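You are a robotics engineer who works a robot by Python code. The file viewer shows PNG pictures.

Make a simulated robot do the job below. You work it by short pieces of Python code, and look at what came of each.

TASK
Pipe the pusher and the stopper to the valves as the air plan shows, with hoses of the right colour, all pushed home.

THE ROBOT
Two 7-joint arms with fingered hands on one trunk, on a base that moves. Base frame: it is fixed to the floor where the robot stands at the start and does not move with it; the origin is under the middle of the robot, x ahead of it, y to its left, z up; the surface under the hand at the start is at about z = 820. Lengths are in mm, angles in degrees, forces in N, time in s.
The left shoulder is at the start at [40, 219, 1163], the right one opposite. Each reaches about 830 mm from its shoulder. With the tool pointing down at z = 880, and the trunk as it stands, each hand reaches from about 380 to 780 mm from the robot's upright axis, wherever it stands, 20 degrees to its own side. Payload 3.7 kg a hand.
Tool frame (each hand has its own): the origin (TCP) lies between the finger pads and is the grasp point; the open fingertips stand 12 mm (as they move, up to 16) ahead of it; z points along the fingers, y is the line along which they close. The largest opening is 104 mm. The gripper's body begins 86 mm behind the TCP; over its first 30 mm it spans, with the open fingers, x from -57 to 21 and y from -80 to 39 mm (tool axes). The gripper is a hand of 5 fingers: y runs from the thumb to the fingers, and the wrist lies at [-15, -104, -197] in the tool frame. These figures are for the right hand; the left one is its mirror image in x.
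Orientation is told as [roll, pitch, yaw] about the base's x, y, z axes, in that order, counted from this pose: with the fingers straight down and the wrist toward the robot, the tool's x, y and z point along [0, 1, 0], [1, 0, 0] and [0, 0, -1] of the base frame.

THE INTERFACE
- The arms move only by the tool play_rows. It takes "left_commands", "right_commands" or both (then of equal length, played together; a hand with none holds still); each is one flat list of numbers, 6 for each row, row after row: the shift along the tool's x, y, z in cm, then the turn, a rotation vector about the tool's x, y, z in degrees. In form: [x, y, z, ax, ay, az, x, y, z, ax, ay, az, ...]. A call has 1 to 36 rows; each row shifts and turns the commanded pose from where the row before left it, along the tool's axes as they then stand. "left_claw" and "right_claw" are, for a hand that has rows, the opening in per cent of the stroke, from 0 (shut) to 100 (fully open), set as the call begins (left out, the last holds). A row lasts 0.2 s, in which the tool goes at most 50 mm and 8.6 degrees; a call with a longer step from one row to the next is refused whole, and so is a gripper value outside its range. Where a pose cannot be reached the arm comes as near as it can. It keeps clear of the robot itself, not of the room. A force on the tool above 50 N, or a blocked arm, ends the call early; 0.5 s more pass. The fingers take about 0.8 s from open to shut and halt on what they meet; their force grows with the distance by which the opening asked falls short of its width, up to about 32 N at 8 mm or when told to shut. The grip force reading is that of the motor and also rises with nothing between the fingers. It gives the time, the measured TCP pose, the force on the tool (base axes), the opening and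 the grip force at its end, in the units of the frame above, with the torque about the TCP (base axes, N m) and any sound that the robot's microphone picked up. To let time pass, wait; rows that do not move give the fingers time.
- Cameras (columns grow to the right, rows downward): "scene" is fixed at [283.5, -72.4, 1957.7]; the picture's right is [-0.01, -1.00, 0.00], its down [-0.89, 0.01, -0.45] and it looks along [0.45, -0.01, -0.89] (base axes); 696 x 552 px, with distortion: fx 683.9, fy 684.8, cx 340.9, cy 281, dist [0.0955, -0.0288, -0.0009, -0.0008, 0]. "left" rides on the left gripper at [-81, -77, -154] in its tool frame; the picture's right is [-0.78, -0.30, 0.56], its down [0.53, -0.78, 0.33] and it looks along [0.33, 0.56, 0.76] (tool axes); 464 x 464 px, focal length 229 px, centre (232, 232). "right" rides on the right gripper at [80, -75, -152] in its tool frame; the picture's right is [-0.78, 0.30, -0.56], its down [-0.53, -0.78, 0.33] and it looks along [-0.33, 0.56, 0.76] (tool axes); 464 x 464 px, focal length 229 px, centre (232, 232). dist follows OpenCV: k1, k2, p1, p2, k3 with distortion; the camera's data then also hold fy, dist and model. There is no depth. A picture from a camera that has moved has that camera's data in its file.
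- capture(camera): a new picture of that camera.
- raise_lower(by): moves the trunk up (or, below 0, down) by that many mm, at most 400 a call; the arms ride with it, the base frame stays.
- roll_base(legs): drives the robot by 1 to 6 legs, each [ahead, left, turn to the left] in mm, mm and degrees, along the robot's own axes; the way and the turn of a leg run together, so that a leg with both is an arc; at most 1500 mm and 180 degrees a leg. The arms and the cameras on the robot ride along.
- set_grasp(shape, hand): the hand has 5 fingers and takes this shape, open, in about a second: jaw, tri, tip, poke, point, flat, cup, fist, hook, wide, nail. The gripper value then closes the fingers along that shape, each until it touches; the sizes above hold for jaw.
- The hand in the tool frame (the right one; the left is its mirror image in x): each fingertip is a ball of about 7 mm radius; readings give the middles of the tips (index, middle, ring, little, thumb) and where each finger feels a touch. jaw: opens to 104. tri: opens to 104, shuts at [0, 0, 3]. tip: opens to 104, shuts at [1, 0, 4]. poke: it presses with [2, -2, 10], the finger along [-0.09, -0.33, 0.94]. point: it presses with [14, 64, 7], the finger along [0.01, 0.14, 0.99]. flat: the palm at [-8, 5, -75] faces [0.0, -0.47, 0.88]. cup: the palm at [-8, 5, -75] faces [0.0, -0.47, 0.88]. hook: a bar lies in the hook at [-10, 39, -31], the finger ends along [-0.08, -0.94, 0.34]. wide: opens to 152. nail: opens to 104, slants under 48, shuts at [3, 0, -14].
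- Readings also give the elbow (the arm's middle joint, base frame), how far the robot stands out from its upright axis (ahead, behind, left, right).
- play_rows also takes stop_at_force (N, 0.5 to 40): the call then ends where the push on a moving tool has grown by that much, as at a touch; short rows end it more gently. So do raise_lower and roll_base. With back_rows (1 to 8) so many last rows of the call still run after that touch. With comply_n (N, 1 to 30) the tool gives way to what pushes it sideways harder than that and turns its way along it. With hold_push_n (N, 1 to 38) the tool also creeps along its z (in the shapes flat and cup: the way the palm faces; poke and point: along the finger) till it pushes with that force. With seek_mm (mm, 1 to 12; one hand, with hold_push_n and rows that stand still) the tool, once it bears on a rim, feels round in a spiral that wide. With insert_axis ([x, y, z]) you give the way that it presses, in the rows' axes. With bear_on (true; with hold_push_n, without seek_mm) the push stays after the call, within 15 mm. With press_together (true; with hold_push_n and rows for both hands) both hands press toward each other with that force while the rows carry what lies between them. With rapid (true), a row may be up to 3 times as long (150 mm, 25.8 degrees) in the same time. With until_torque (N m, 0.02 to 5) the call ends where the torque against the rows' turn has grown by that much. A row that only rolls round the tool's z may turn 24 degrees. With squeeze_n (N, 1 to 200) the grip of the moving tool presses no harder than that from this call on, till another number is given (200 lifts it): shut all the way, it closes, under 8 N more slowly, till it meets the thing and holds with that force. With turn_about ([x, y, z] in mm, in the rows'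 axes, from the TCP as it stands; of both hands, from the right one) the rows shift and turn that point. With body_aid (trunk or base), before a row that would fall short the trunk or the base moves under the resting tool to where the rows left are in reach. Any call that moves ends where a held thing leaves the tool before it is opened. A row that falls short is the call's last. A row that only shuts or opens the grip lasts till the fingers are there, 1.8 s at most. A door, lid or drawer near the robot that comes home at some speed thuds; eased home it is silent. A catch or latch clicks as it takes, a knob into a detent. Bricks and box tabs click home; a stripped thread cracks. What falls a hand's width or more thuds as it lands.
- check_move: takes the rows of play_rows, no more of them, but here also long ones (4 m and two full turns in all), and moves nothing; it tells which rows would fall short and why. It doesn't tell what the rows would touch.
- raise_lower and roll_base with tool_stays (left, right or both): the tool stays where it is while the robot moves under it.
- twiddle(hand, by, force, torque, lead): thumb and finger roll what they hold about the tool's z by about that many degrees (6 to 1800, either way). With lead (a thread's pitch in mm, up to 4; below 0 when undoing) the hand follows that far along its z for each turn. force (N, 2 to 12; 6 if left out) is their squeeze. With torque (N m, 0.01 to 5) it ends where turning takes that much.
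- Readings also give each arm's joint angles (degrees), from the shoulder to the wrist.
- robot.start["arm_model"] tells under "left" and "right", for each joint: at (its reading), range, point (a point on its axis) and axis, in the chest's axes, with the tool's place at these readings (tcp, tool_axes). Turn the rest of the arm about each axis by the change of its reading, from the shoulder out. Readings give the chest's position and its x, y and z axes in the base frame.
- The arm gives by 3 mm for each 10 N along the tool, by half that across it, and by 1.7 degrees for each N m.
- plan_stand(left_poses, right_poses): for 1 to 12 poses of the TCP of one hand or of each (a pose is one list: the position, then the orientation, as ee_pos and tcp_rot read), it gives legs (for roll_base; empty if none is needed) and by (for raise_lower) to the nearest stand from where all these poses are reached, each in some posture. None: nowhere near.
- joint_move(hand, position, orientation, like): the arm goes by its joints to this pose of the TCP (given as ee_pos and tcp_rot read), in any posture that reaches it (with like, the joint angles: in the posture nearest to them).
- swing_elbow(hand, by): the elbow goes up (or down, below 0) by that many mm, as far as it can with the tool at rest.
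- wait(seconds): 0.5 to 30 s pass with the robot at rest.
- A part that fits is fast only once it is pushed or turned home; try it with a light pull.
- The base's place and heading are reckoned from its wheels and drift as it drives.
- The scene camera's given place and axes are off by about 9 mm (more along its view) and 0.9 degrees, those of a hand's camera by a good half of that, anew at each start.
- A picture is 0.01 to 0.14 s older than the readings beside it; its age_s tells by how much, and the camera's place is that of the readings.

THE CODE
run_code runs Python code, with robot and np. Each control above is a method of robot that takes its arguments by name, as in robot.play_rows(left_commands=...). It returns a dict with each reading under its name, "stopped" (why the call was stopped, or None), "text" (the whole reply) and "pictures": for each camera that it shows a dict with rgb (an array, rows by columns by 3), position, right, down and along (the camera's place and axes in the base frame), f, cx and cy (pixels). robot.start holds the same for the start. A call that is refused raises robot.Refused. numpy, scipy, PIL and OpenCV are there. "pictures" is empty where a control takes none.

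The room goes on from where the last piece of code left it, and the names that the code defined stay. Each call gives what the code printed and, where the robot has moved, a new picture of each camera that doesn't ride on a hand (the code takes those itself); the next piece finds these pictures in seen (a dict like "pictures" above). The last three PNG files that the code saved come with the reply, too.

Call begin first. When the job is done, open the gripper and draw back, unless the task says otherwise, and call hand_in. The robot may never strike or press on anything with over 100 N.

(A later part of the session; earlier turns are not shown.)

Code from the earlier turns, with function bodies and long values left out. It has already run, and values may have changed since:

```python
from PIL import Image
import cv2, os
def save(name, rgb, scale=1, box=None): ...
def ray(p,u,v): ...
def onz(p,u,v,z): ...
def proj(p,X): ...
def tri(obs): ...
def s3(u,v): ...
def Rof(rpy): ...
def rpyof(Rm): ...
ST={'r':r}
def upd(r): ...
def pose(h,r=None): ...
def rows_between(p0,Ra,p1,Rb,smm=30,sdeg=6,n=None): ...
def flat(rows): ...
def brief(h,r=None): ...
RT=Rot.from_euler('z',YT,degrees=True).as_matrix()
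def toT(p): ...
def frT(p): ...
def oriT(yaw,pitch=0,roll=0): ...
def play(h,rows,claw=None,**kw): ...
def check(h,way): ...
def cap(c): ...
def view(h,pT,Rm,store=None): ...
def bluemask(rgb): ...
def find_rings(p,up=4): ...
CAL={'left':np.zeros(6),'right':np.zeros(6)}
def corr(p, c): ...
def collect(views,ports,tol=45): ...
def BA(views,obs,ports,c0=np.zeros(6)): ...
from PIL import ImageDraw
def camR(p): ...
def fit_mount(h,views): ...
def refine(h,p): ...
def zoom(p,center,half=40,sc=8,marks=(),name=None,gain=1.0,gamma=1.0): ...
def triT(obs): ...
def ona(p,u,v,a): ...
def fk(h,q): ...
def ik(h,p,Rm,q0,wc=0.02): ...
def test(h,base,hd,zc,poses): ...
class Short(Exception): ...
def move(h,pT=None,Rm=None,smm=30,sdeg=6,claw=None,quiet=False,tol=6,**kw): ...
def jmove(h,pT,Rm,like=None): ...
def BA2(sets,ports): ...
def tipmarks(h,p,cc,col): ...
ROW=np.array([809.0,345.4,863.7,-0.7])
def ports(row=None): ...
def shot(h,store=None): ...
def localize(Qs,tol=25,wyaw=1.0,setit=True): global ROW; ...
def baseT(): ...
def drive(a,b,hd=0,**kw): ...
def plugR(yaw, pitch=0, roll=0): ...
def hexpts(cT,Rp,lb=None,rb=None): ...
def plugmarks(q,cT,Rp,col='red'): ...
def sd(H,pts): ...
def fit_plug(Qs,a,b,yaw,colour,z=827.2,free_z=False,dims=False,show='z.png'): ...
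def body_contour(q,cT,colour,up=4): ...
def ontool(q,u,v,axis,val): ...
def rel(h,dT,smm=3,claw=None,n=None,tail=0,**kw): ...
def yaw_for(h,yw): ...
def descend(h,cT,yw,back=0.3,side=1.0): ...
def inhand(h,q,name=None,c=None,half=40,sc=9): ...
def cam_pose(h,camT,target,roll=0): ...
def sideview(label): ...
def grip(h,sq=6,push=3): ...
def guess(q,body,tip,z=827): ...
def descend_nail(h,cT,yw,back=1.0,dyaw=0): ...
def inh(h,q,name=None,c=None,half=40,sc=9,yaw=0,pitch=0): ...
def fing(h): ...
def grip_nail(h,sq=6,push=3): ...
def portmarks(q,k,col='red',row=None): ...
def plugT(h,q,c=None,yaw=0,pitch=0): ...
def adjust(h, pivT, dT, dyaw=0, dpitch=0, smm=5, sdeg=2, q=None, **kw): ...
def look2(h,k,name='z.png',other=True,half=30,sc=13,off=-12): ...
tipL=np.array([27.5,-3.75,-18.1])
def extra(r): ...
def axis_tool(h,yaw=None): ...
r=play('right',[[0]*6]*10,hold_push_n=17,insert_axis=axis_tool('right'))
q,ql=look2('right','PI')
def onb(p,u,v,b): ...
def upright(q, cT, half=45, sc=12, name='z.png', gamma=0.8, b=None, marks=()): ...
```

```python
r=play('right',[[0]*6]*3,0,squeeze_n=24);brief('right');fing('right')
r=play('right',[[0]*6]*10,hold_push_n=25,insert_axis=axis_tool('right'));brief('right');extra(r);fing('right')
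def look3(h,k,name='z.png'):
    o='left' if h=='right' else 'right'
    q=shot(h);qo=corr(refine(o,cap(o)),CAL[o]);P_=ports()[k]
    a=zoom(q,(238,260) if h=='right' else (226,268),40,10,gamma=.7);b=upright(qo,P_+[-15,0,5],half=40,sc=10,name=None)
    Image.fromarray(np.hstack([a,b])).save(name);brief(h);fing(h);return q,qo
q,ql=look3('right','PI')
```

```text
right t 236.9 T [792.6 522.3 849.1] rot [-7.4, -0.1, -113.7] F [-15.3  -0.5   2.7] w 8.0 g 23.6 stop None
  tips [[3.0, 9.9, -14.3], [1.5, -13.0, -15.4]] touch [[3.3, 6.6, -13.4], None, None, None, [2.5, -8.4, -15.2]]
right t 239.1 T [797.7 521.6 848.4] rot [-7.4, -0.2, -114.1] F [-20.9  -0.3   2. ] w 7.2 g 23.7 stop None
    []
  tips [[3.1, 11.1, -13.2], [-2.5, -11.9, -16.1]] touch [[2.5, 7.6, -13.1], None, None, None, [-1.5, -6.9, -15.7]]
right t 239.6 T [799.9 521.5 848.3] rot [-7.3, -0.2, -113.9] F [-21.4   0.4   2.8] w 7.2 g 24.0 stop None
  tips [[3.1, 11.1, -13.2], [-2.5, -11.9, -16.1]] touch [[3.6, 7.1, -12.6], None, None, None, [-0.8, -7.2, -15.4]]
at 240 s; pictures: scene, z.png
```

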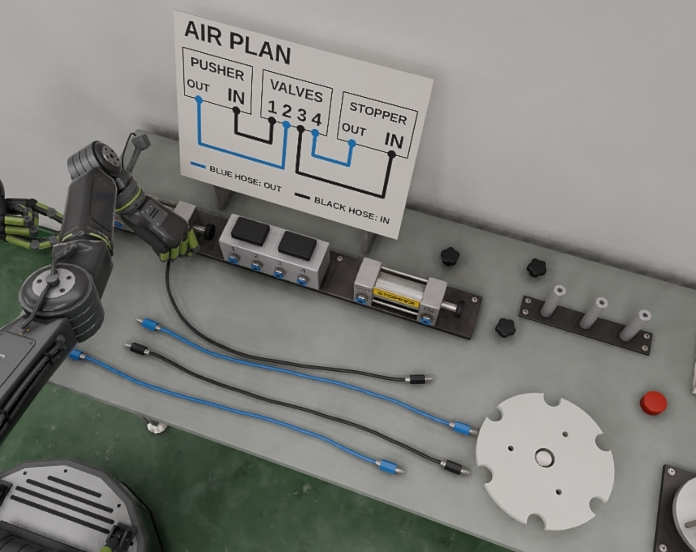

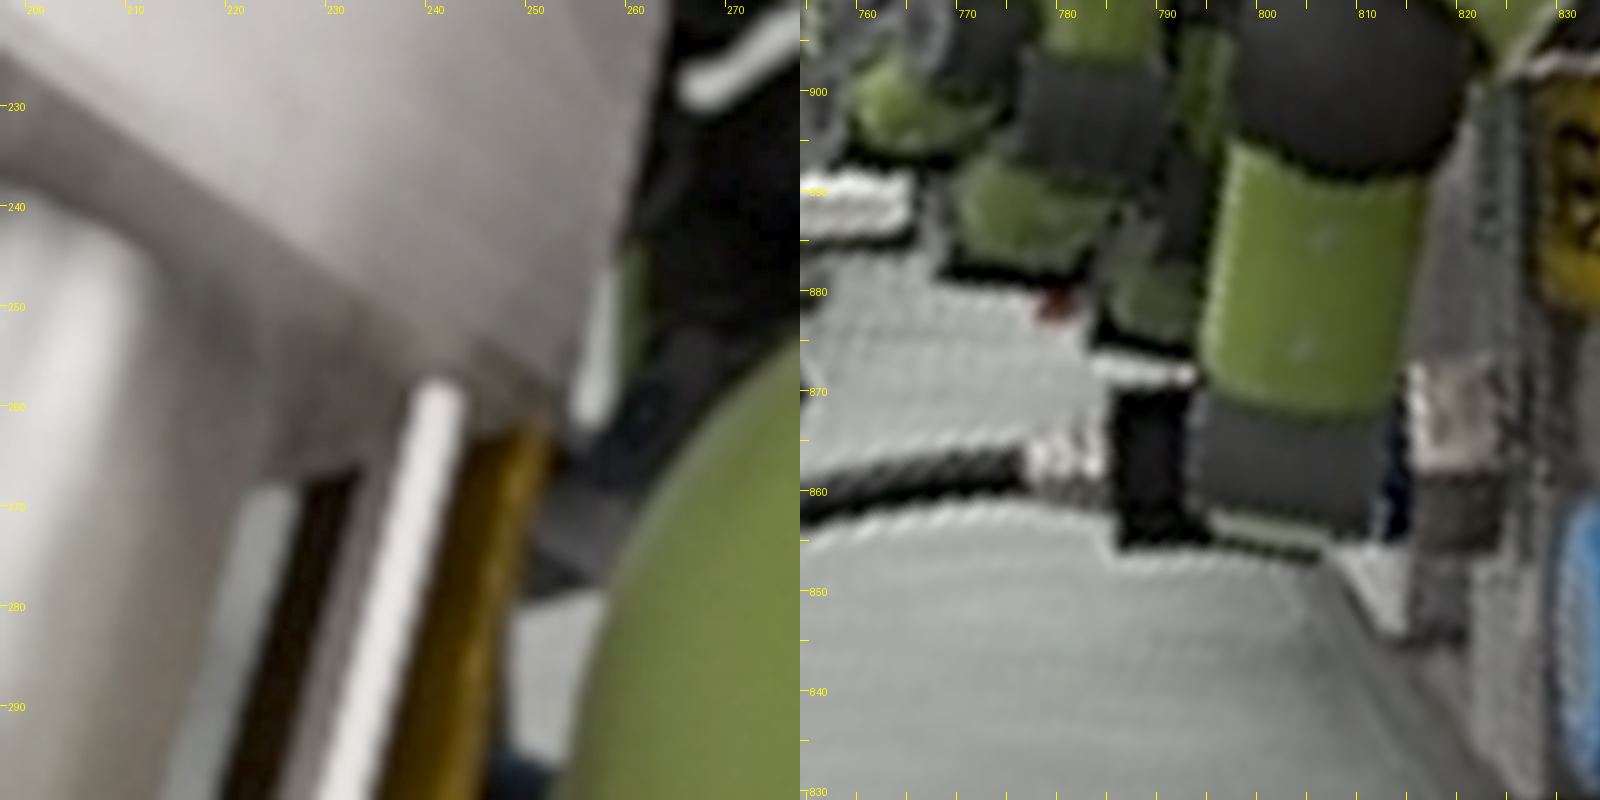

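```python
print(ST['r']['text'])
def upd(r):
    if 'left_ee_pos' in r: ST['r']=r
    for l in r['text'].split('\n'):
        if any(w in l.lower() for w in ('sound','click','thud','heard','crack','microph')): print('   SOUND>>',l)
    return r
```

```text
t: 239.6
left_ee_pos: [941.8, 401.8, 923.8]
left_tcp_rot: [71.6, 7.6, 175.6]
left_force: [0.2, 0.3, -0.7]
left_mean force: [-0.44, 0.38, -0.1]
left_ft_torque: [-0.01, 0.02, -0.01]
left_gripper_width: 15.0
left_gripper_force: 0.1
left_shape: tri
left_fingertips: [[-9.4, 15.2, 4.0], [9.2, 15.2, 4.6], [25.6, -7.0, -54.9], [37.1, -8.3, -61.9], [0.0, -16.1, 3.5]]
left_joint angles: [55.0, 12.3, -46.3, 50.7, 113.2, -86.6, -172.8]
left_elbow: [828.7, 774.1, 1024.7]
right_ee_pos: [930.0, 216.5, 848.3]
right_tcp_rot: [-7.3, -0.2, -113.9]
right_force: [-15.1, 5.9, 2.8]
right_mean force: [-20.0, 7.68, 2.81]
right_ft_torque: [-0.1, -0.24, -0.04]
right_gripper_width: 7.2
right_gripper_force: 24.0
right_shape: nail
right_fingertips: [[3.1, 11.1, -13.2], [-9.0, -3.9, -58.1], [-25.2, -3.3, -64.4], [-37.1, -6.4, -71.3], [-2.5, -11.9, -16.1]]
right_touch: [[3.6, 7.1, -12.6], -, -, -, [-0.8, -7.2, -15.4]]
right_joint angles: [76.4, 5.2, -92.9, 32.7, -122.0, 101.8, -60.3]
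right_elbow: [695.8, 289.8, 1118.9]
trunk travel left (down, up): [-429.0, 42.0]
robot x, y, heading: [450.0, 620.5, -20.7]
stands out: [663.0, 324.0, 351.0, 293.0]
chest position: [450.2, 624.9, 1192.4]
chest axes: [[0.9367, -0.3502, -0.0004], [0.3502, 0.9367, -0.0002], [0.0004, 0.0001, 1.0]]
heard: snap
at 240 s; pictures: none, as the robot has not moved
```

```python
def upd(r):
    if 'left_ee_pos' in r: ST['r']=r
    if r.get('heard'): print('   HEARD>>',r['heard']);ST['heard']=ST.get('heard',[])+[(r['t'],r['heard'])]
    return r
def Fa(h):
    r=ST['r'];return (RT.T@np.array(r.get(h+'_mean force',r[h+'_force'])))
def pulltest(h,target=5):
    for i in range(14):
        f=Fa(h)[0]
        if f>target: break
        rel(h,[-2.0 if f<-6 else -1.0,0,0],smm=1,tail=3)
    fing(h)
pulltest('right')
q,ql=look3('right','PI')
```

```text
right t 240.8 T [799.6 521.5 848.5] rot [-7.3, 0.0, -113.7] F [-11.    0.5   0.9] w 7.0 g 23.7 stop None
right t 241.9 T [799.9 522.2 847.6] rot [-7.2, 0.0, -113.7] F [-4.9  0.1  1.1] w 7.4 g 24.5 stop None
right t 242.8 T [799.5 522.  848. ] rot [-7.2, -0.1, -113.6] F [-1.8  0.9 -0.4] w 7.2 g 24.5 stop None
right t 243.7 T [797.6 520.8 850.4] rot [-7.3, -0.1, -113.6] F [ 0.2 -0.2  0.2] w 7.3 g 24.3 stop None
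right t 244.6 T [797.1 520.8 850.7] rot [-7.3, 0.0, -113.6] F [ 3.1 -0.4 -0.9] w 7.3 g 24.2 stop None
right t 245.5 T [797.6 522.  849.3] rot [-7.3, 0.0, -113.5] F [ 6.5 -0.  -1.1] w 7.4 g 24.6 stop None
  tips [[3.1, 11.1, -13.2], [-0.7, -11.9, -15.7]] touch [[3.3, 7.8, -14.1], None, None, None, [0.6, -8.2, -15.8]]
right t 246.0 T [797.5 521.9 849.3] rot [-7.3, 0.0, -113.6] F [ 6.4 -0.3 -1.4] w 7.3 g 24.7 stop None
  tips [[3.1, 11.1, -13.2], [-0.7, -11.9, -15.7]] touch [[2.9, 7.1, -14.1], None, None, None, [0.9, -8.4, -16.0]]
at 246 s; pictures: scene, z.png
```

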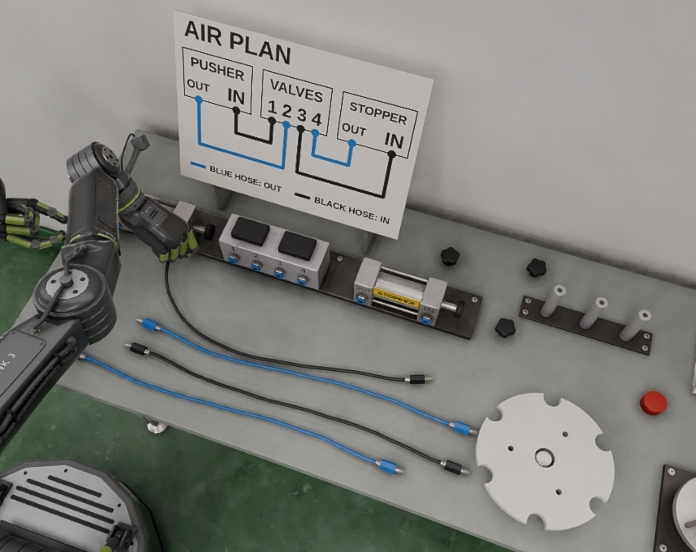

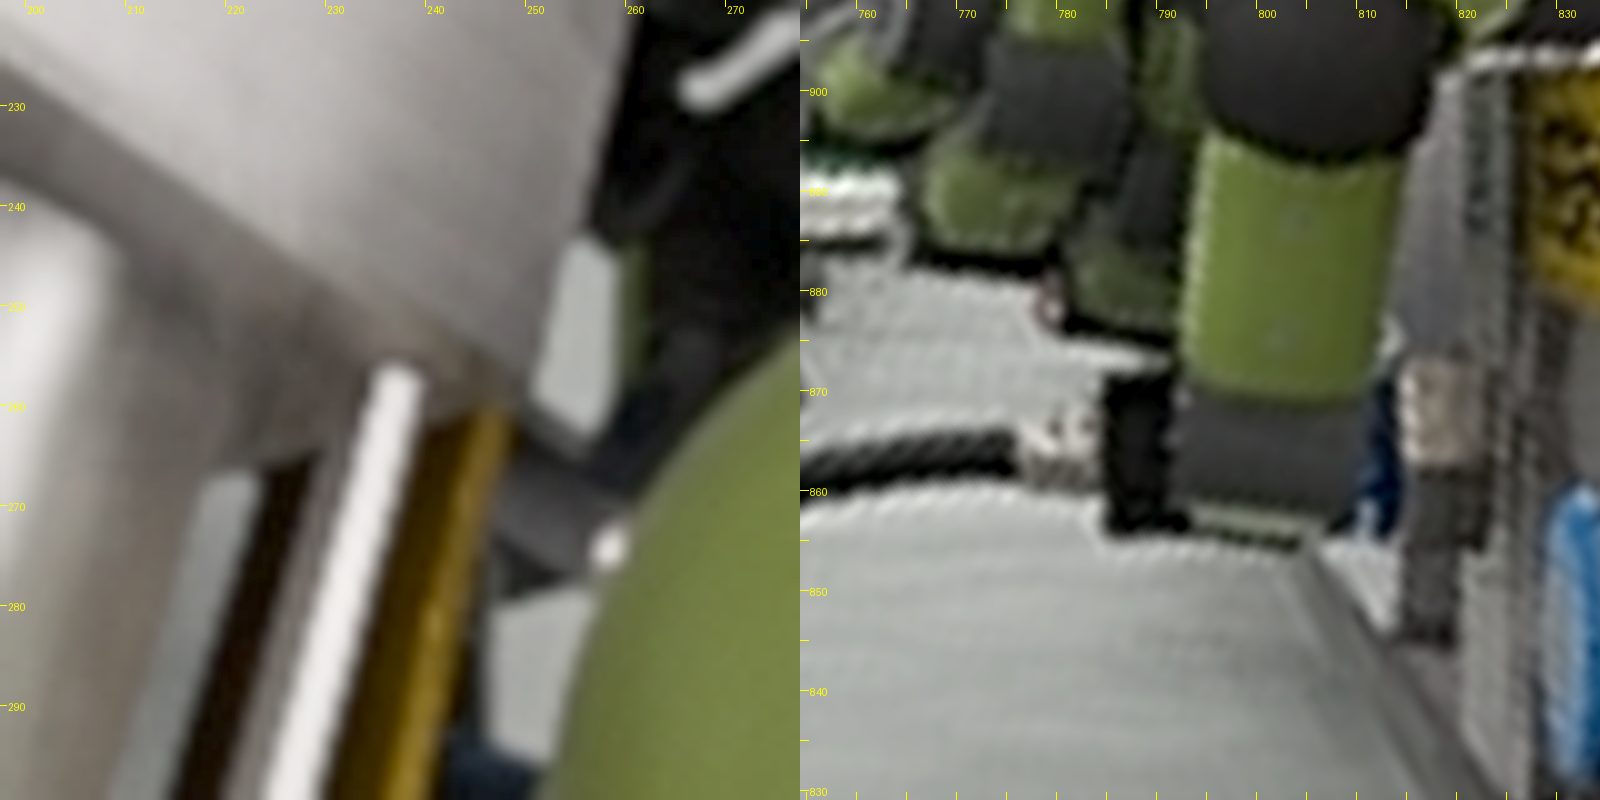

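```python
rel('right',[2,0,0],smm=1)
play('right',[[0]*6]*5,30);brief('right');fing('right')
rel('right',[-8,0,30],smm=5,stop_at_force=4)
move('right',[740,530,900],oriT(-70),smm=15)
q,ql=look3('right','PI');save('r.png',q['rgb'],2)
```

```text
right t 246.7 T [798.2 521.8 849. ] rot [-7.3, 0.0, -113.6] F [ 3.1  1.1 -0.7] w 7.3 g 24.3 stop None
right t 248.5 T [798.3 522.2 849. ] rot [-7.3, -0.1, -113.6] F [0.7 0.  0.1] w 31.7 g 0.2 stop None
  tips [[2.4, 21.9, -12.9], [1.9, -22.7, -15.4]] touch None
right t 250.4 T [790.  521.  879.4] rot [-7.2, 0.0, -113.6] F [ 0.7 -0.5  0.4] w 31.7 g 0.1 stop None
right t 251.9 T [738.3 528.6 899.6] rot [0.0, 0.3, -90.2] F [ 0.6  0.  -0.2] w 31.7 g 0.0 stop None
right t 252.4 T [738.1 528.7 899.5] rot [0.1, 0.2, -90.1] F [-0.3 -0.5  0.1] w 31.7 g 0.0 stop None
  tips [[2.4, 21.9, -12.9], [1.9, -22.7, -15.4]] touch None
at 252 s; pictures: scene, z.png, r.png
```

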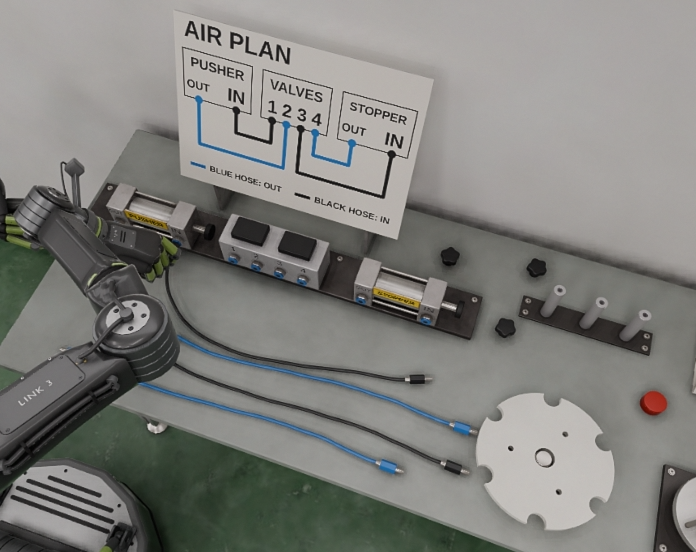

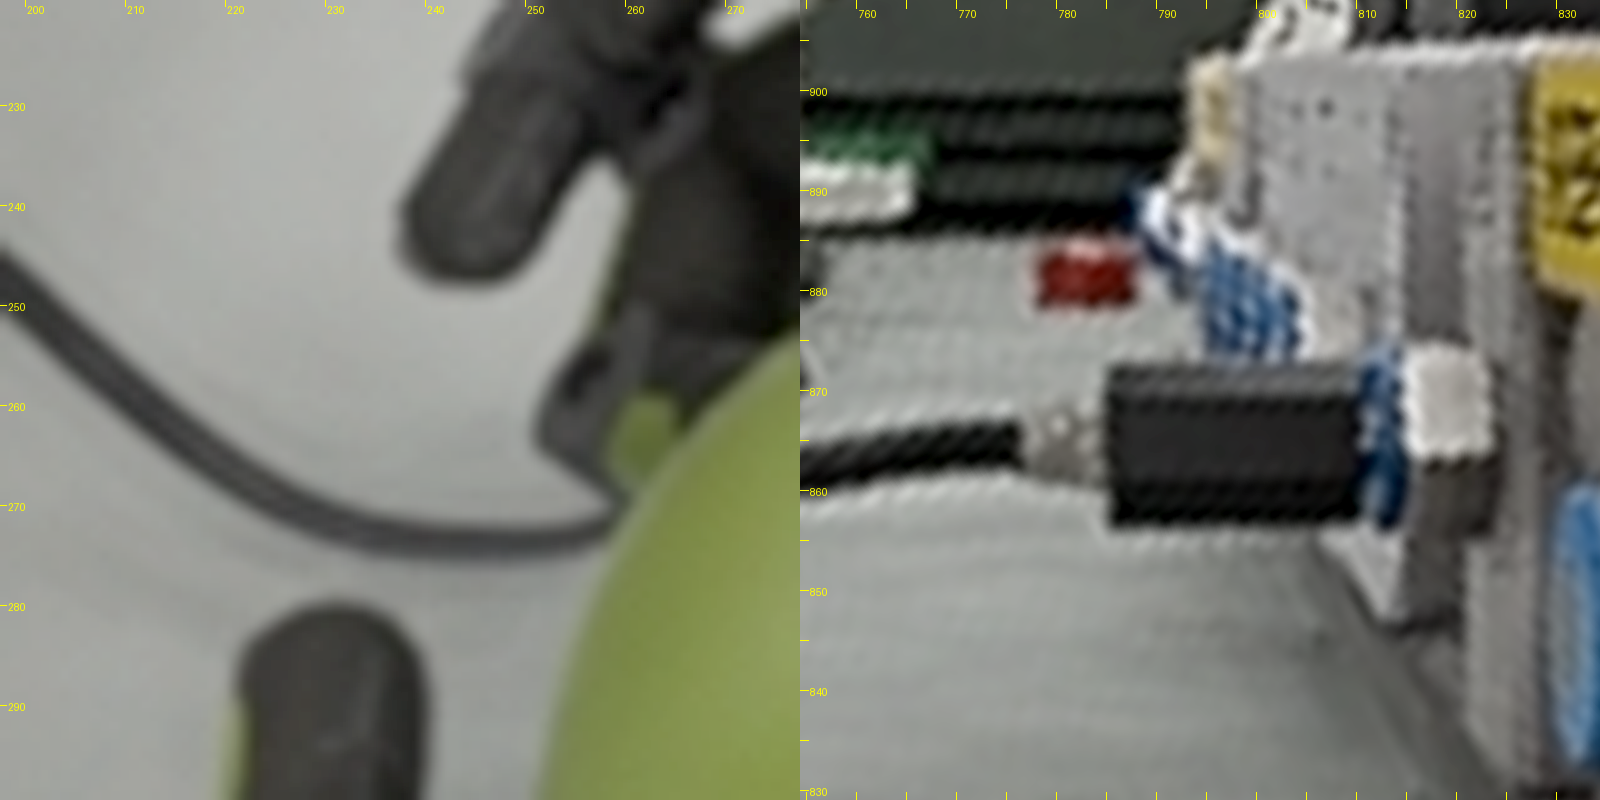

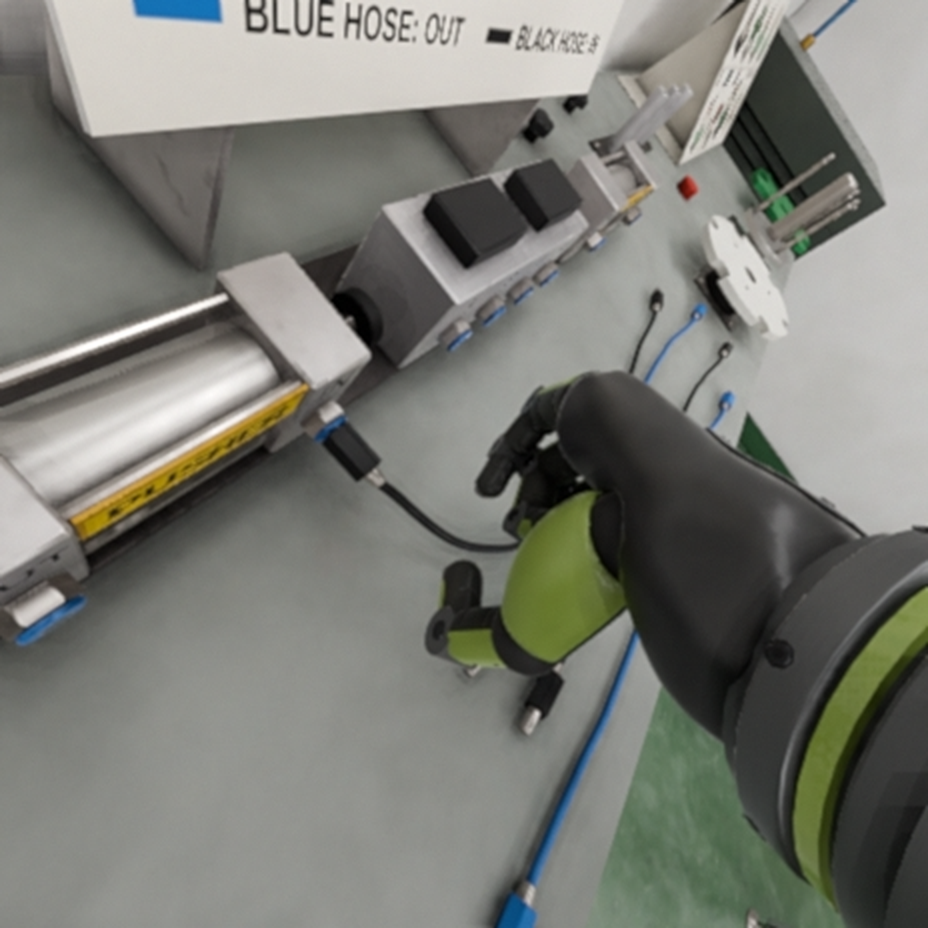

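```python
move('left',[720,800,980],None,smm=30)
move('left',[640,900,1050],oriT(-20),smm=40,sdeg=8)
move('left',[600,1000,1080],oriT(30),smm=40,sdeg=8);print(ST['r']['left_joint angles'])
ql=shot('left');save('l.png',ql['rgb'],2)
move('right',[655,500,900],oriT(0),smm=30);print(ST['r']['right_joint angles'])
q=shot('right');save('r.png',q['rgb'],2)
pB=fit_plug([q],661,514,88,'blue')
```

```text
left t 253.8 T [719.5 800.9 980.5] rot [71.5, 7.5, 175.9] F [ 0.2 -0.3  0.5] w 15.0 g 0.1 stop None
left t 258.1 T [ 640.3  899.8 1049.6] rot [-0.1, -0.1, -40.3] F [-0.5 -0.5  0.2] w 15.0 g 0.0 stop None
left t 260.1 T [ 599.8  998.1 1081. ] rot [-0.1, 0.0, 10.2] F [ 0.4 -1.   0.1] w 15.0 g 0.0 stop None
[85.7, 60.4, -62.3, 136.5, 67.2, -115.4, 94.0]
right t 263.6 T [655.4 499.9 899.7] rot [0.0, 0.1, -19.9] F [-0.1  0.3 -0.3] w 31.7 g 0.2 stop None
[89.1, 63.7, -108.3, 125.1, -138.9, 61.4, -102.9]
plug a,b,yaw,z,L,R,pitch [659.22 511.    85.74 827.2   25.77   8.59   0.  ] rms 0.34
at 264 s; pictures: scene, l.png, r.png, z.png
```

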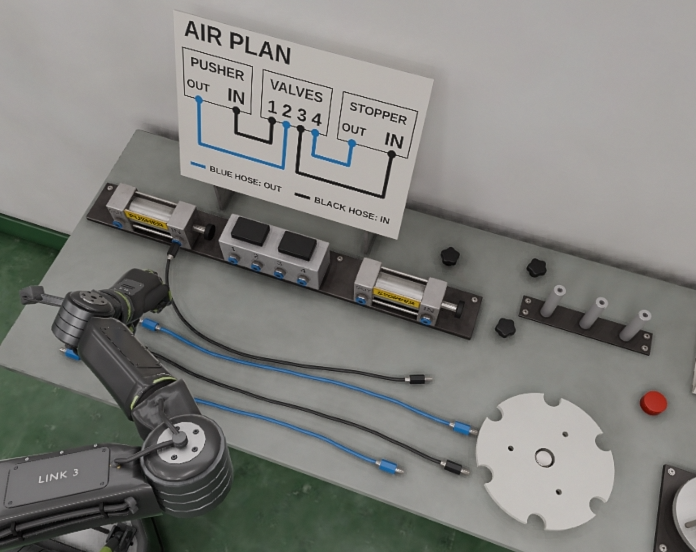

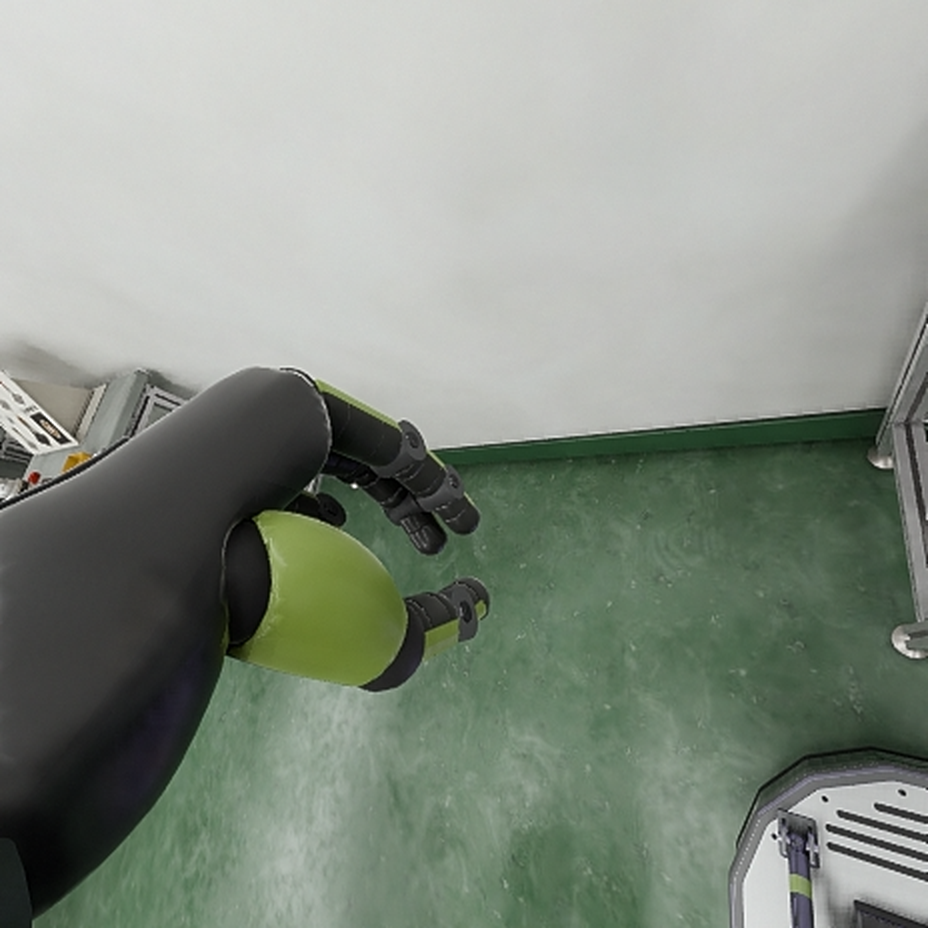

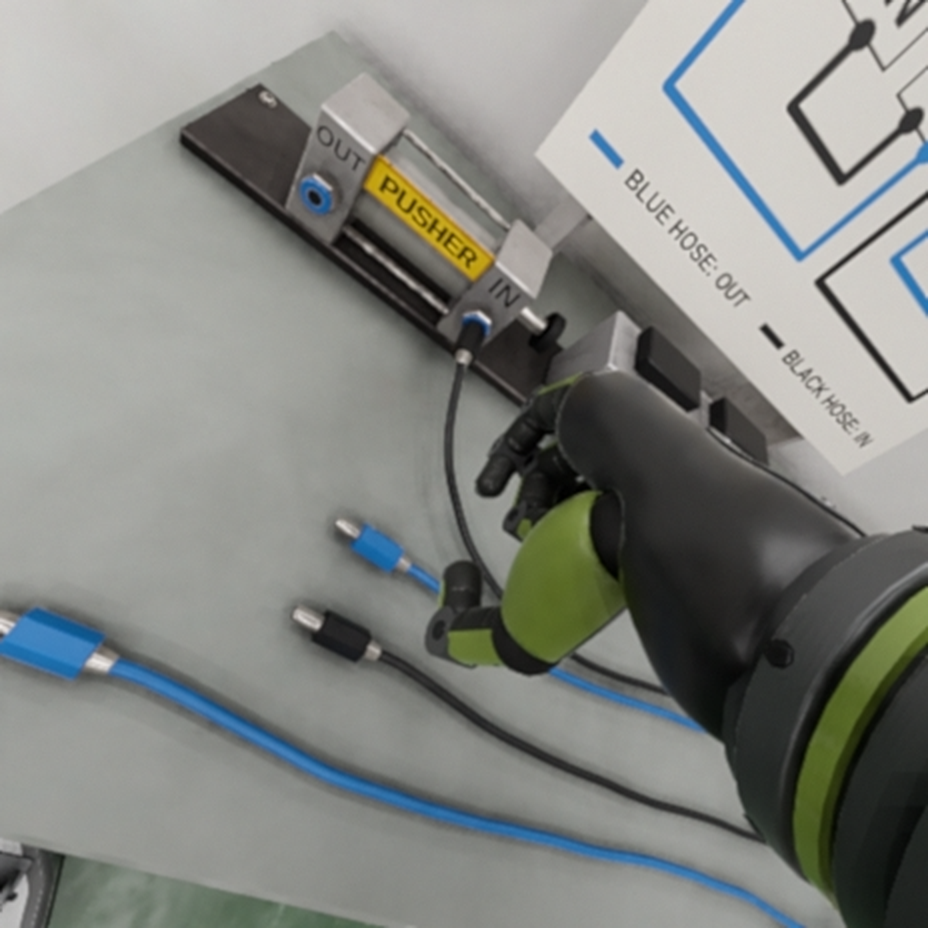

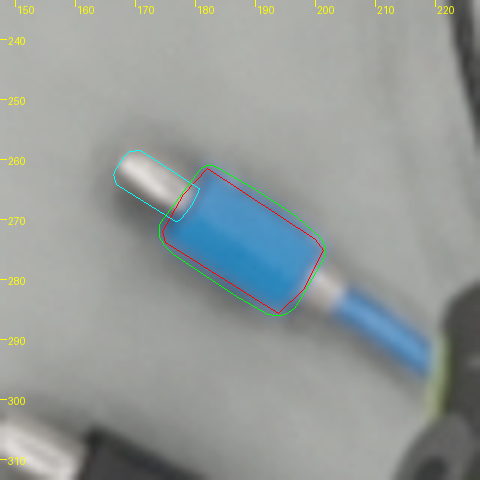

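```python
move('right',[640,400,920],oriT(0),smm=30)
drive(232,850)
Ws=[]
move('right',[690,560,900],oriT(-10,-15));shot('right',Ws)
move('right',[730,600,890],oriT(-35,0));shot('right',Ws)
move('right',[655,505,885],oriT(-3,0));q=shot('right',Ws)
localize(Ws);print(ports()['PO'])
pB=fit_plug([q],659,511,86,'blue');print(ST['r']['right_joint angles'])
pT,Rt=cam_pose('left',np.array([775,985,905.]),[650,600,905],120);print(pT)
check('left',[([660,1000,1050],oriT(-20)),(pT+[0,60,40],Rt),(pT,Rt)])
save('r.png',np.hstack([v['rgb'] for v in Ws]),1.2)
```

```text
right t 265.3 T [640.1 398.7 919.4] rot [-0.2, -0.3, -19.5] F [-0.7  0.2 -0.3] w 31.7 g 0.1 stop None
base (array([228.42, 852.75]), -0.6000000000000014) None
right t 270.0 T [690.  558.4 900.6] rot [2.9, -14.8, -30.4] F [ 0.8 -0.  -0.5] w 31.7 g 0.1 stop None
right t 272.0 T [730.8 603.6 888.7] rot [0.1, 0.1, -55.3] F [-0.1 -0.   0. ] w 31.7 g 0.0 stop None
right t 274.6 T [652.6 501.9 883.2] rot [-0.1, 0.1, -22.9] F [-0.2 -0.1  0.9] w 31.7 g 0.0 stop None
ROW [810.99 347.14 864.01  -0.12] change [ 2.04  4.11 -0.08  0.  ] rms 0.35775737235635025 [(0, 'PO'), (1, 'PO'), (2, 'PO')]
[811.6  642.64 864.01]
plug a,b,yaw,z,L,R,pitch [659.57 511.75  87.37 827.2   25.38   8.57   0.  ] rms 0.37
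[32.5, 79.9, -49.9, 122.1, -136.2, 55.4, -125.7]
[744.93 797.77 922.59]
every row is in reach
left fingertips at the last pose, as now bent (base frame): [[958.0, 495.0, 910.0], [956.0, 490.0, 927.0], [977.0, 539.0, 964.0], [976.0, 542.0, 978.0], [988.0, 491.0, 923.0]]
at 275 s; pictures: scene, z.png, r.png
```

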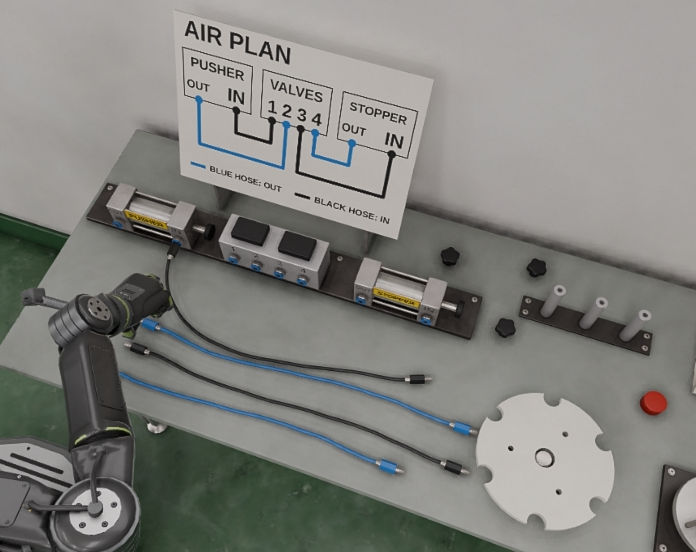

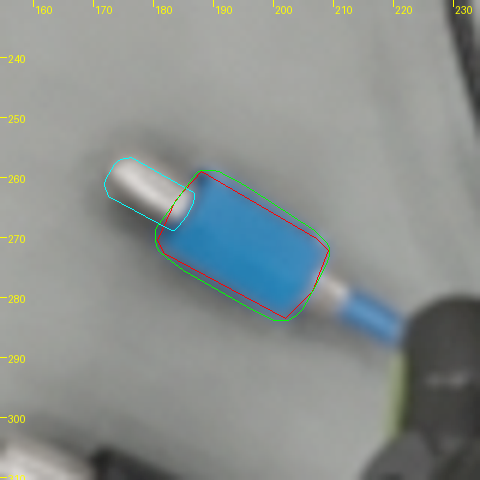

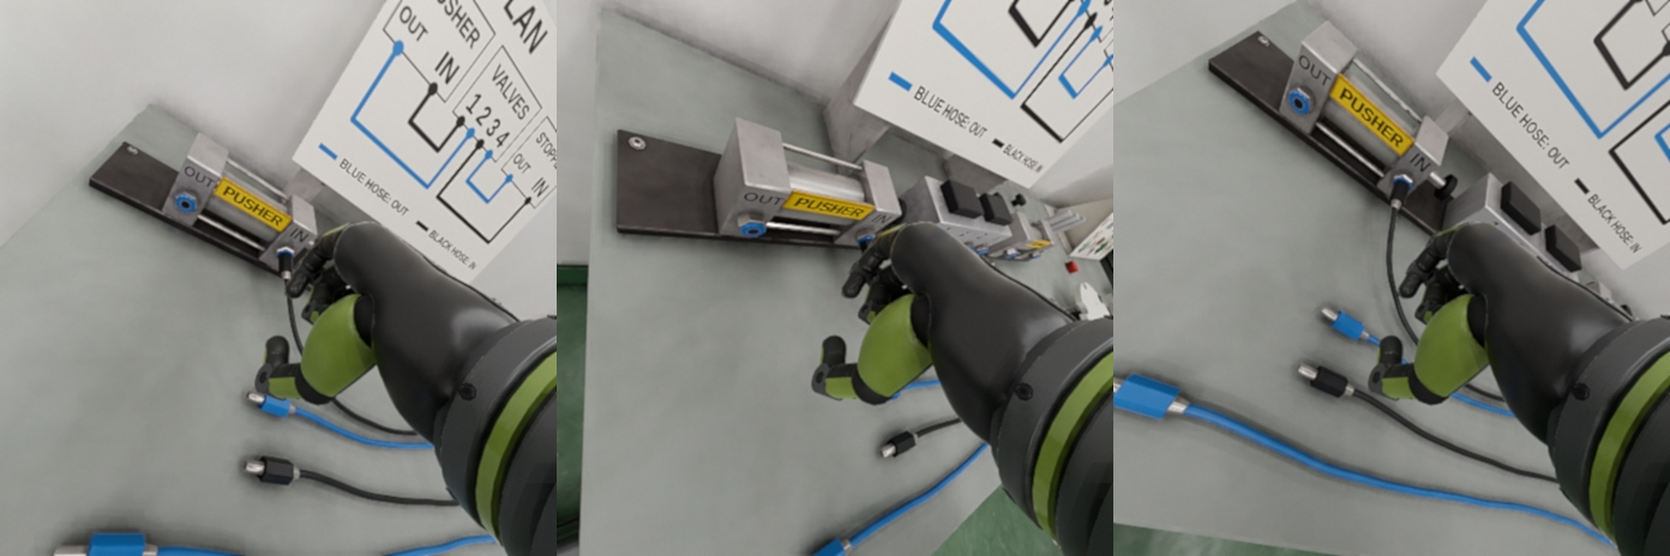

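```python
move('left',[660,1020,1050],oriT(-20),smm=40,sdeg=8)
move('left',pT+[0,60,40],Rt,smm=40,sdeg=8)
move('left',pT,Rt,smm=15);print(ST['r']['left_joint angles'])
play('right',[[0]*6]*4,27)
cT,yw=pB
descend_nail('right',cT,yw,back=2.5)
q=shot('right');zoom(q,(238,262),45,8,plugmarks(q,cT,plugR(yw)),'z2.png',gamma=.6)
```

```text
left t 277.0 T [ 660.2 1021.2 1049.1] rot [0.1, 0.3, -40.1] F [ 0.4 -0.1  0. ] w 15.0 g 0.0 stop None
left t 282.1 T [746.1 856.1 963.7] rot [71.6, 7.6, 175.9] F [0.6 0.3 0. ] w 15.0 g 0.1 stop None
left t 283.6 T [744.9 799.3 923.2] rot [71.4, 7.9, 176.2] F [ 0.1 -0.3 -0.7] w 15.0 g 0.0 stop None
[56.9, 19.4, -61.1, 62.4, 125.3, -74.8, -171.0]
right t 287.0 T [661.6 505.9 836.9] rot [0.0, 0.0, -22.9] F [1.2 0.3 0.4] w 27.9 g 0.1 stop None
err [-1.84  0.68]
right t 289.3 T [659.3 509.1 824.1] rot [0.0, 0.1, -22.9] F [0.2 0.6 0.5] w 28.6 g 0.0 stop stopped in row 5 (right hand): the force on the tool changed by as much as was asked; the commanded pose now lies on the row's line, as far along as the tool got
  tips [[2.3, 22.6, -13.7], [2.8, -21.9, -14.7]] touch [None, None, None, None, [-1.4, -45.1, -11.6]]
at 290 s; pictures: scene, z2.png
```

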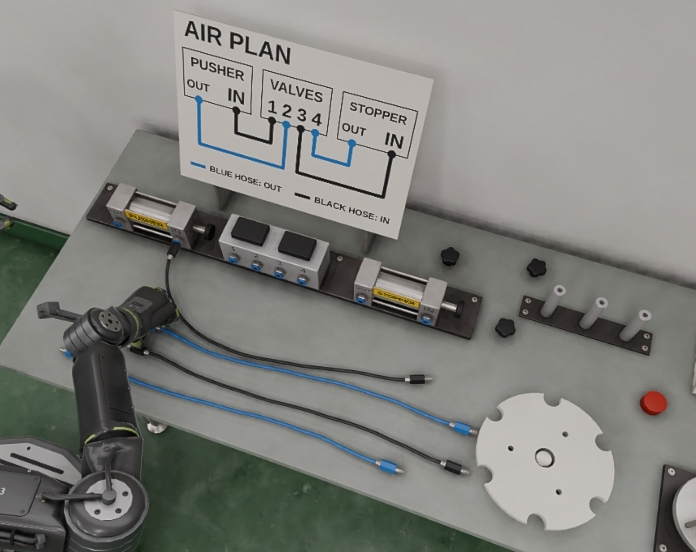

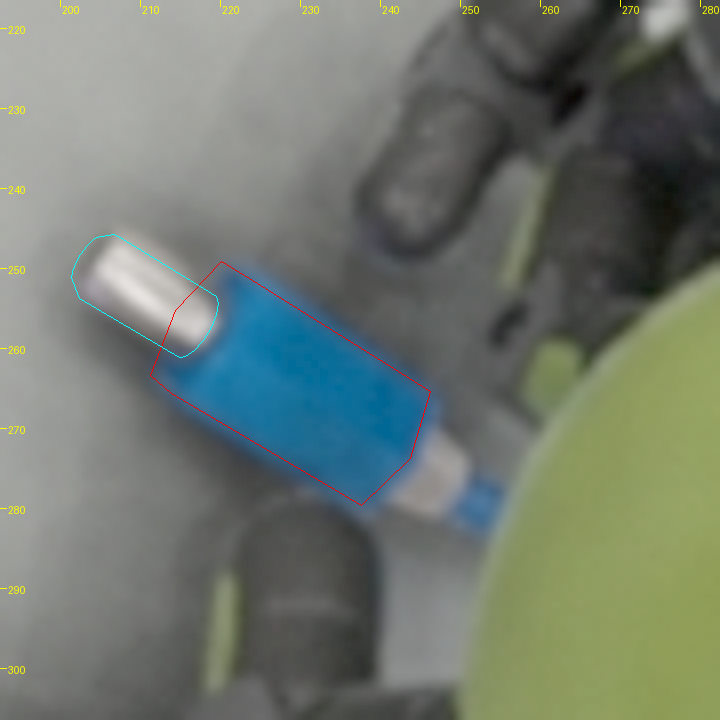

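```python
def shape(h,sh,w):
    upd(robot.set_grasp(shape=sh,hand=h));play(h,[[0]*6]*6,w)
rel('right',[0,0,65],smm=15)
shape('right','tri',27)
q=shot('right');pB=fit_plug([q],659,511,87,'blue',show=None);cT,yw=pB
descend('right',cT,yw)
r=play('right',[[0]*6]*8,0,squeeze_n=8,hold_push_n=3);brief('right');print(ST['r'].get('right_touch'))
rel('right',[0,0,5],smm=2)
move('right',[665,560,836],oriT(-5),smm=12)
move('right',[715,640,836],oriT(-30),smm=12,sdeg=3)
rel('right',[0,0,-6],smm=1,stop_at_force=2)
play('right',[[0]*6]*4,28)
rel('right',[0,0,55],smm=15)
shape('right','nail',27)
q=shot('right');save('r.png',q['rgb'],2)
```

```text
right t 291.1 T [658.7 508.6 887.9] rot [-0.2, 0.1, -22.4] F [ 1.  -0.2 -0.1] w 28.9 g 0.0 stop None
plug a,b,yaw,z,L,R,pitch [659.65 511.19  86.52 827.2   25.4    8.68   0.  ] rms 0.34
right t 297.3 T [661.1 510.7 849.6] rot [0.1, 0.0, -24.0] F [-0.6 -0.2 -0.1] w 26.8 g 0.1 stop None
err [-1.39  0.48]
right t 298.9 T [658.8 510.5 836.2] rot [0.3, -0.1, -23.9] F [ 0.1  0.5 -0.2] w 26.8 g 0.0 stop None
right t 301.0 T [660.5 510.2 832.2] rot [0.2, 0.0, -24.0] F [ 0.3 -0.8  1. ] w 27.7 g 0.0 stop stopped in row 8 (right hand): the force on the tool changed by as much as was asked; the commanded pose now lies on the row's line, as far along as the tool got
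  tips [[9.0, 21.3, 4.7], [-0.1, -22.2, 3.6]] touch [None, [-13.4, 18.9, 12.7], None, None, [4.0, -24.6, 11.3]]
right t 303.1 T [660.3 510.6 832.1] rot [0.2, 0.0, -24.0] F [-0.5  0.   3.1] w 12.6 g 8.2 stop None
[[8.8, 5.9, 4.9], [-8.9, 5.8, 3.8], None, None, [2.3, -13.1, 6.1]]
right t 304.0 T [659.3 511.8 836.6] rot [0.3, -0.1, -23.9] F [-0.9 -0.4  0.4] w 12.5 g 8.0 stop None
right t 305.5 T [666.1 559.7 837.6] rot [-0.2, 0.3, -24.9] F [ 1.  -0.2  0.1] w 12.5 g 8.0 stop None
right t 307.8 T [715.  640.5 833. ] rot [0.1, -0.1, -49.8] F [ 0.4  0.1 -0.5] w 12.5 g 8.2 stop None
right t 309.2 T [714.7 639.9 832.6] rot [0.2, -0.2, -50.0] F [-0.9 -0.   1.5] w 12.5 g 8.8 stop stopped in row 5 (right hand): the force on the tool changed by as much as was asked; the commanded pose now lies on the row's line, as far along as the tool got
right t 312.5 T [713.9 640.3 886.9] rot [0.2, -0.2, -50.0] F [-0.6  0.7  0. ] w 29.3 g 0.1 stop None
at 317 s; pictures: scene, r.png
```

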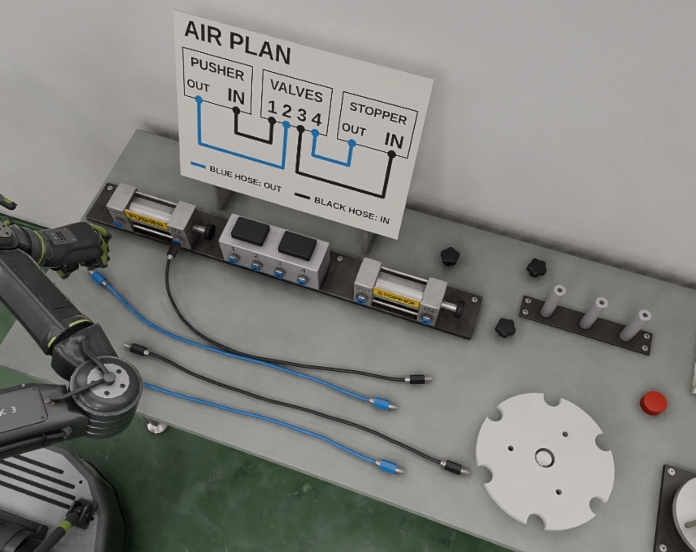

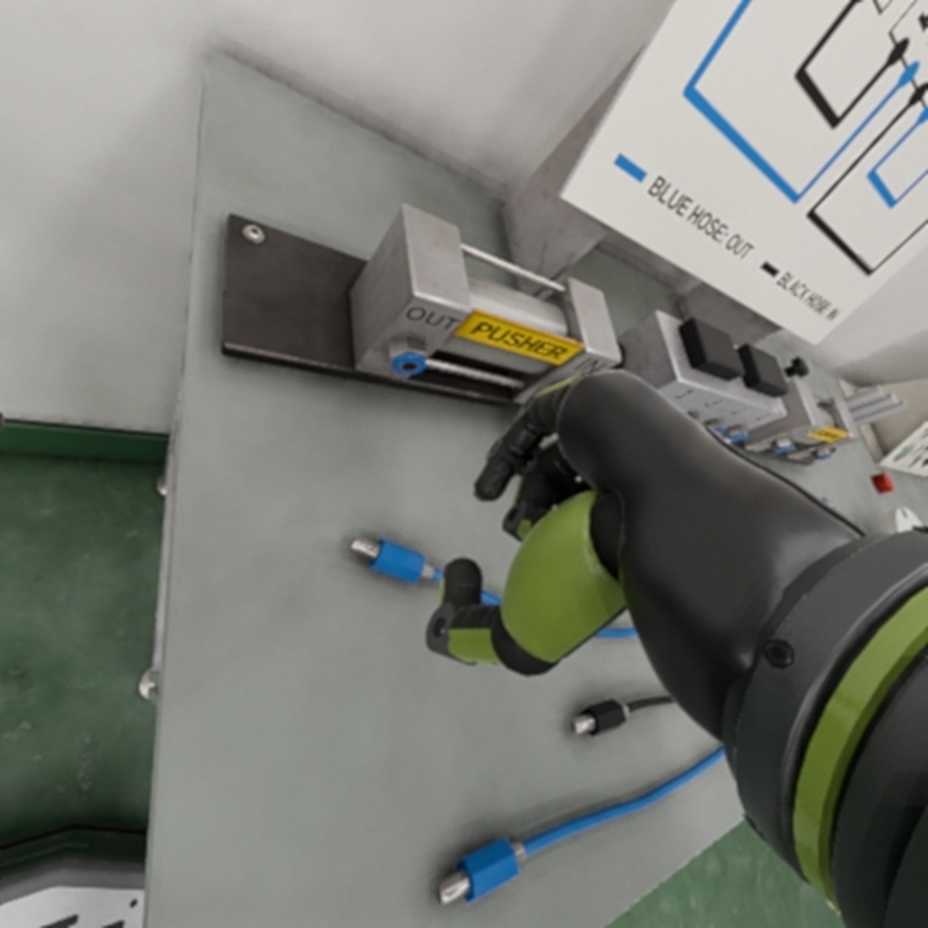

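```python
X,yw=guess(q,(398/2,561/2),(355/2,544/2))
cT,yw=fit_plug([q],X[0],X[1],yw,'blue',show='z2.png')
r=descend_nail('right',cT,yw,back=2.5)
assert toT(ST['r']['right_ee_pos'])[2]<816
grip_nail('right')
```

```text
guess [713.86 640.09 827.  ] 66.84140172900027
plug a,b,yaw,z,L,R,pitch [714.18 640.84  68.65 827.2   25.03   8.66  -0.  ] rms 0.32
right t 319.1 T [714.1 635.2 838. ] rot [-0.4, 0.3, -41.4] F [ 0.3 -0.5 -0.1] w 28.4 g 0.1 stop None
err [-1.65  0.3 ]
right t 321.0 T [712.5 636.5 817.3] rot [-0.3, 0.3, -41.4] F [ 0.1 -0.7 -0.4] w 28.4 g 0.0 stop None
right t 323.2 T [712.2 635.1 813.8] rot [-0.3, 0.2, -41.4] F [ 0.1 -0.2  0.9] w 27.8 g 0.0 stop stopped in row 9 (right hand): the force on the tool changed by as much as was asked; the commanded pose now lies on the row's line, as far along as the tool got
  tips [[2.6, 21.0, -13.6], [2.2, -22.2, -14.9]] touch [[6.1, 16.8, -7.3], None, None, None, None]
right t 326.2 T [712.  635.1 813.5] rot [-0.3, 0.2, -41.4] F [ 0.  -0.1  3. ] w 12.1 g 6.0 stop None
  tips [[4.7, 11.9, -13.9], [2.2, -15.2, -15.0]] touch [[5.2, 9.6, -13.3], None, None, None, [3.0, -8.9, -13.6]]
right t 326.9 T [712.  635.1 813.5] rot [-0.3, 0.2, -41.4] F [-0.  -0.2  2.8] w 12.1 g 6.1 stop None
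  tips [[4.7, 11.9, -13.9], [2.2, -15.2, -15.0]] touch [[3.7, 10.7, -13.0], None, None, None, [3.8, -9.4, -13.8]]
right t 328.4 T [711.8 635.2 821.9] rot [-0.4, 0.3, -41.4] F [-0.9  0.  -0.5] w 11.6 g 5.9 stop None
  tips [[4.3, 13.2, -14.4], [2.2, -15.2, -15.0]] touch [[3.0, 7.7, -15.6], None, None, None, [3.3, -8.8, -14.2]]
at 329 s; pictures: scene, z2.png, z.png
```

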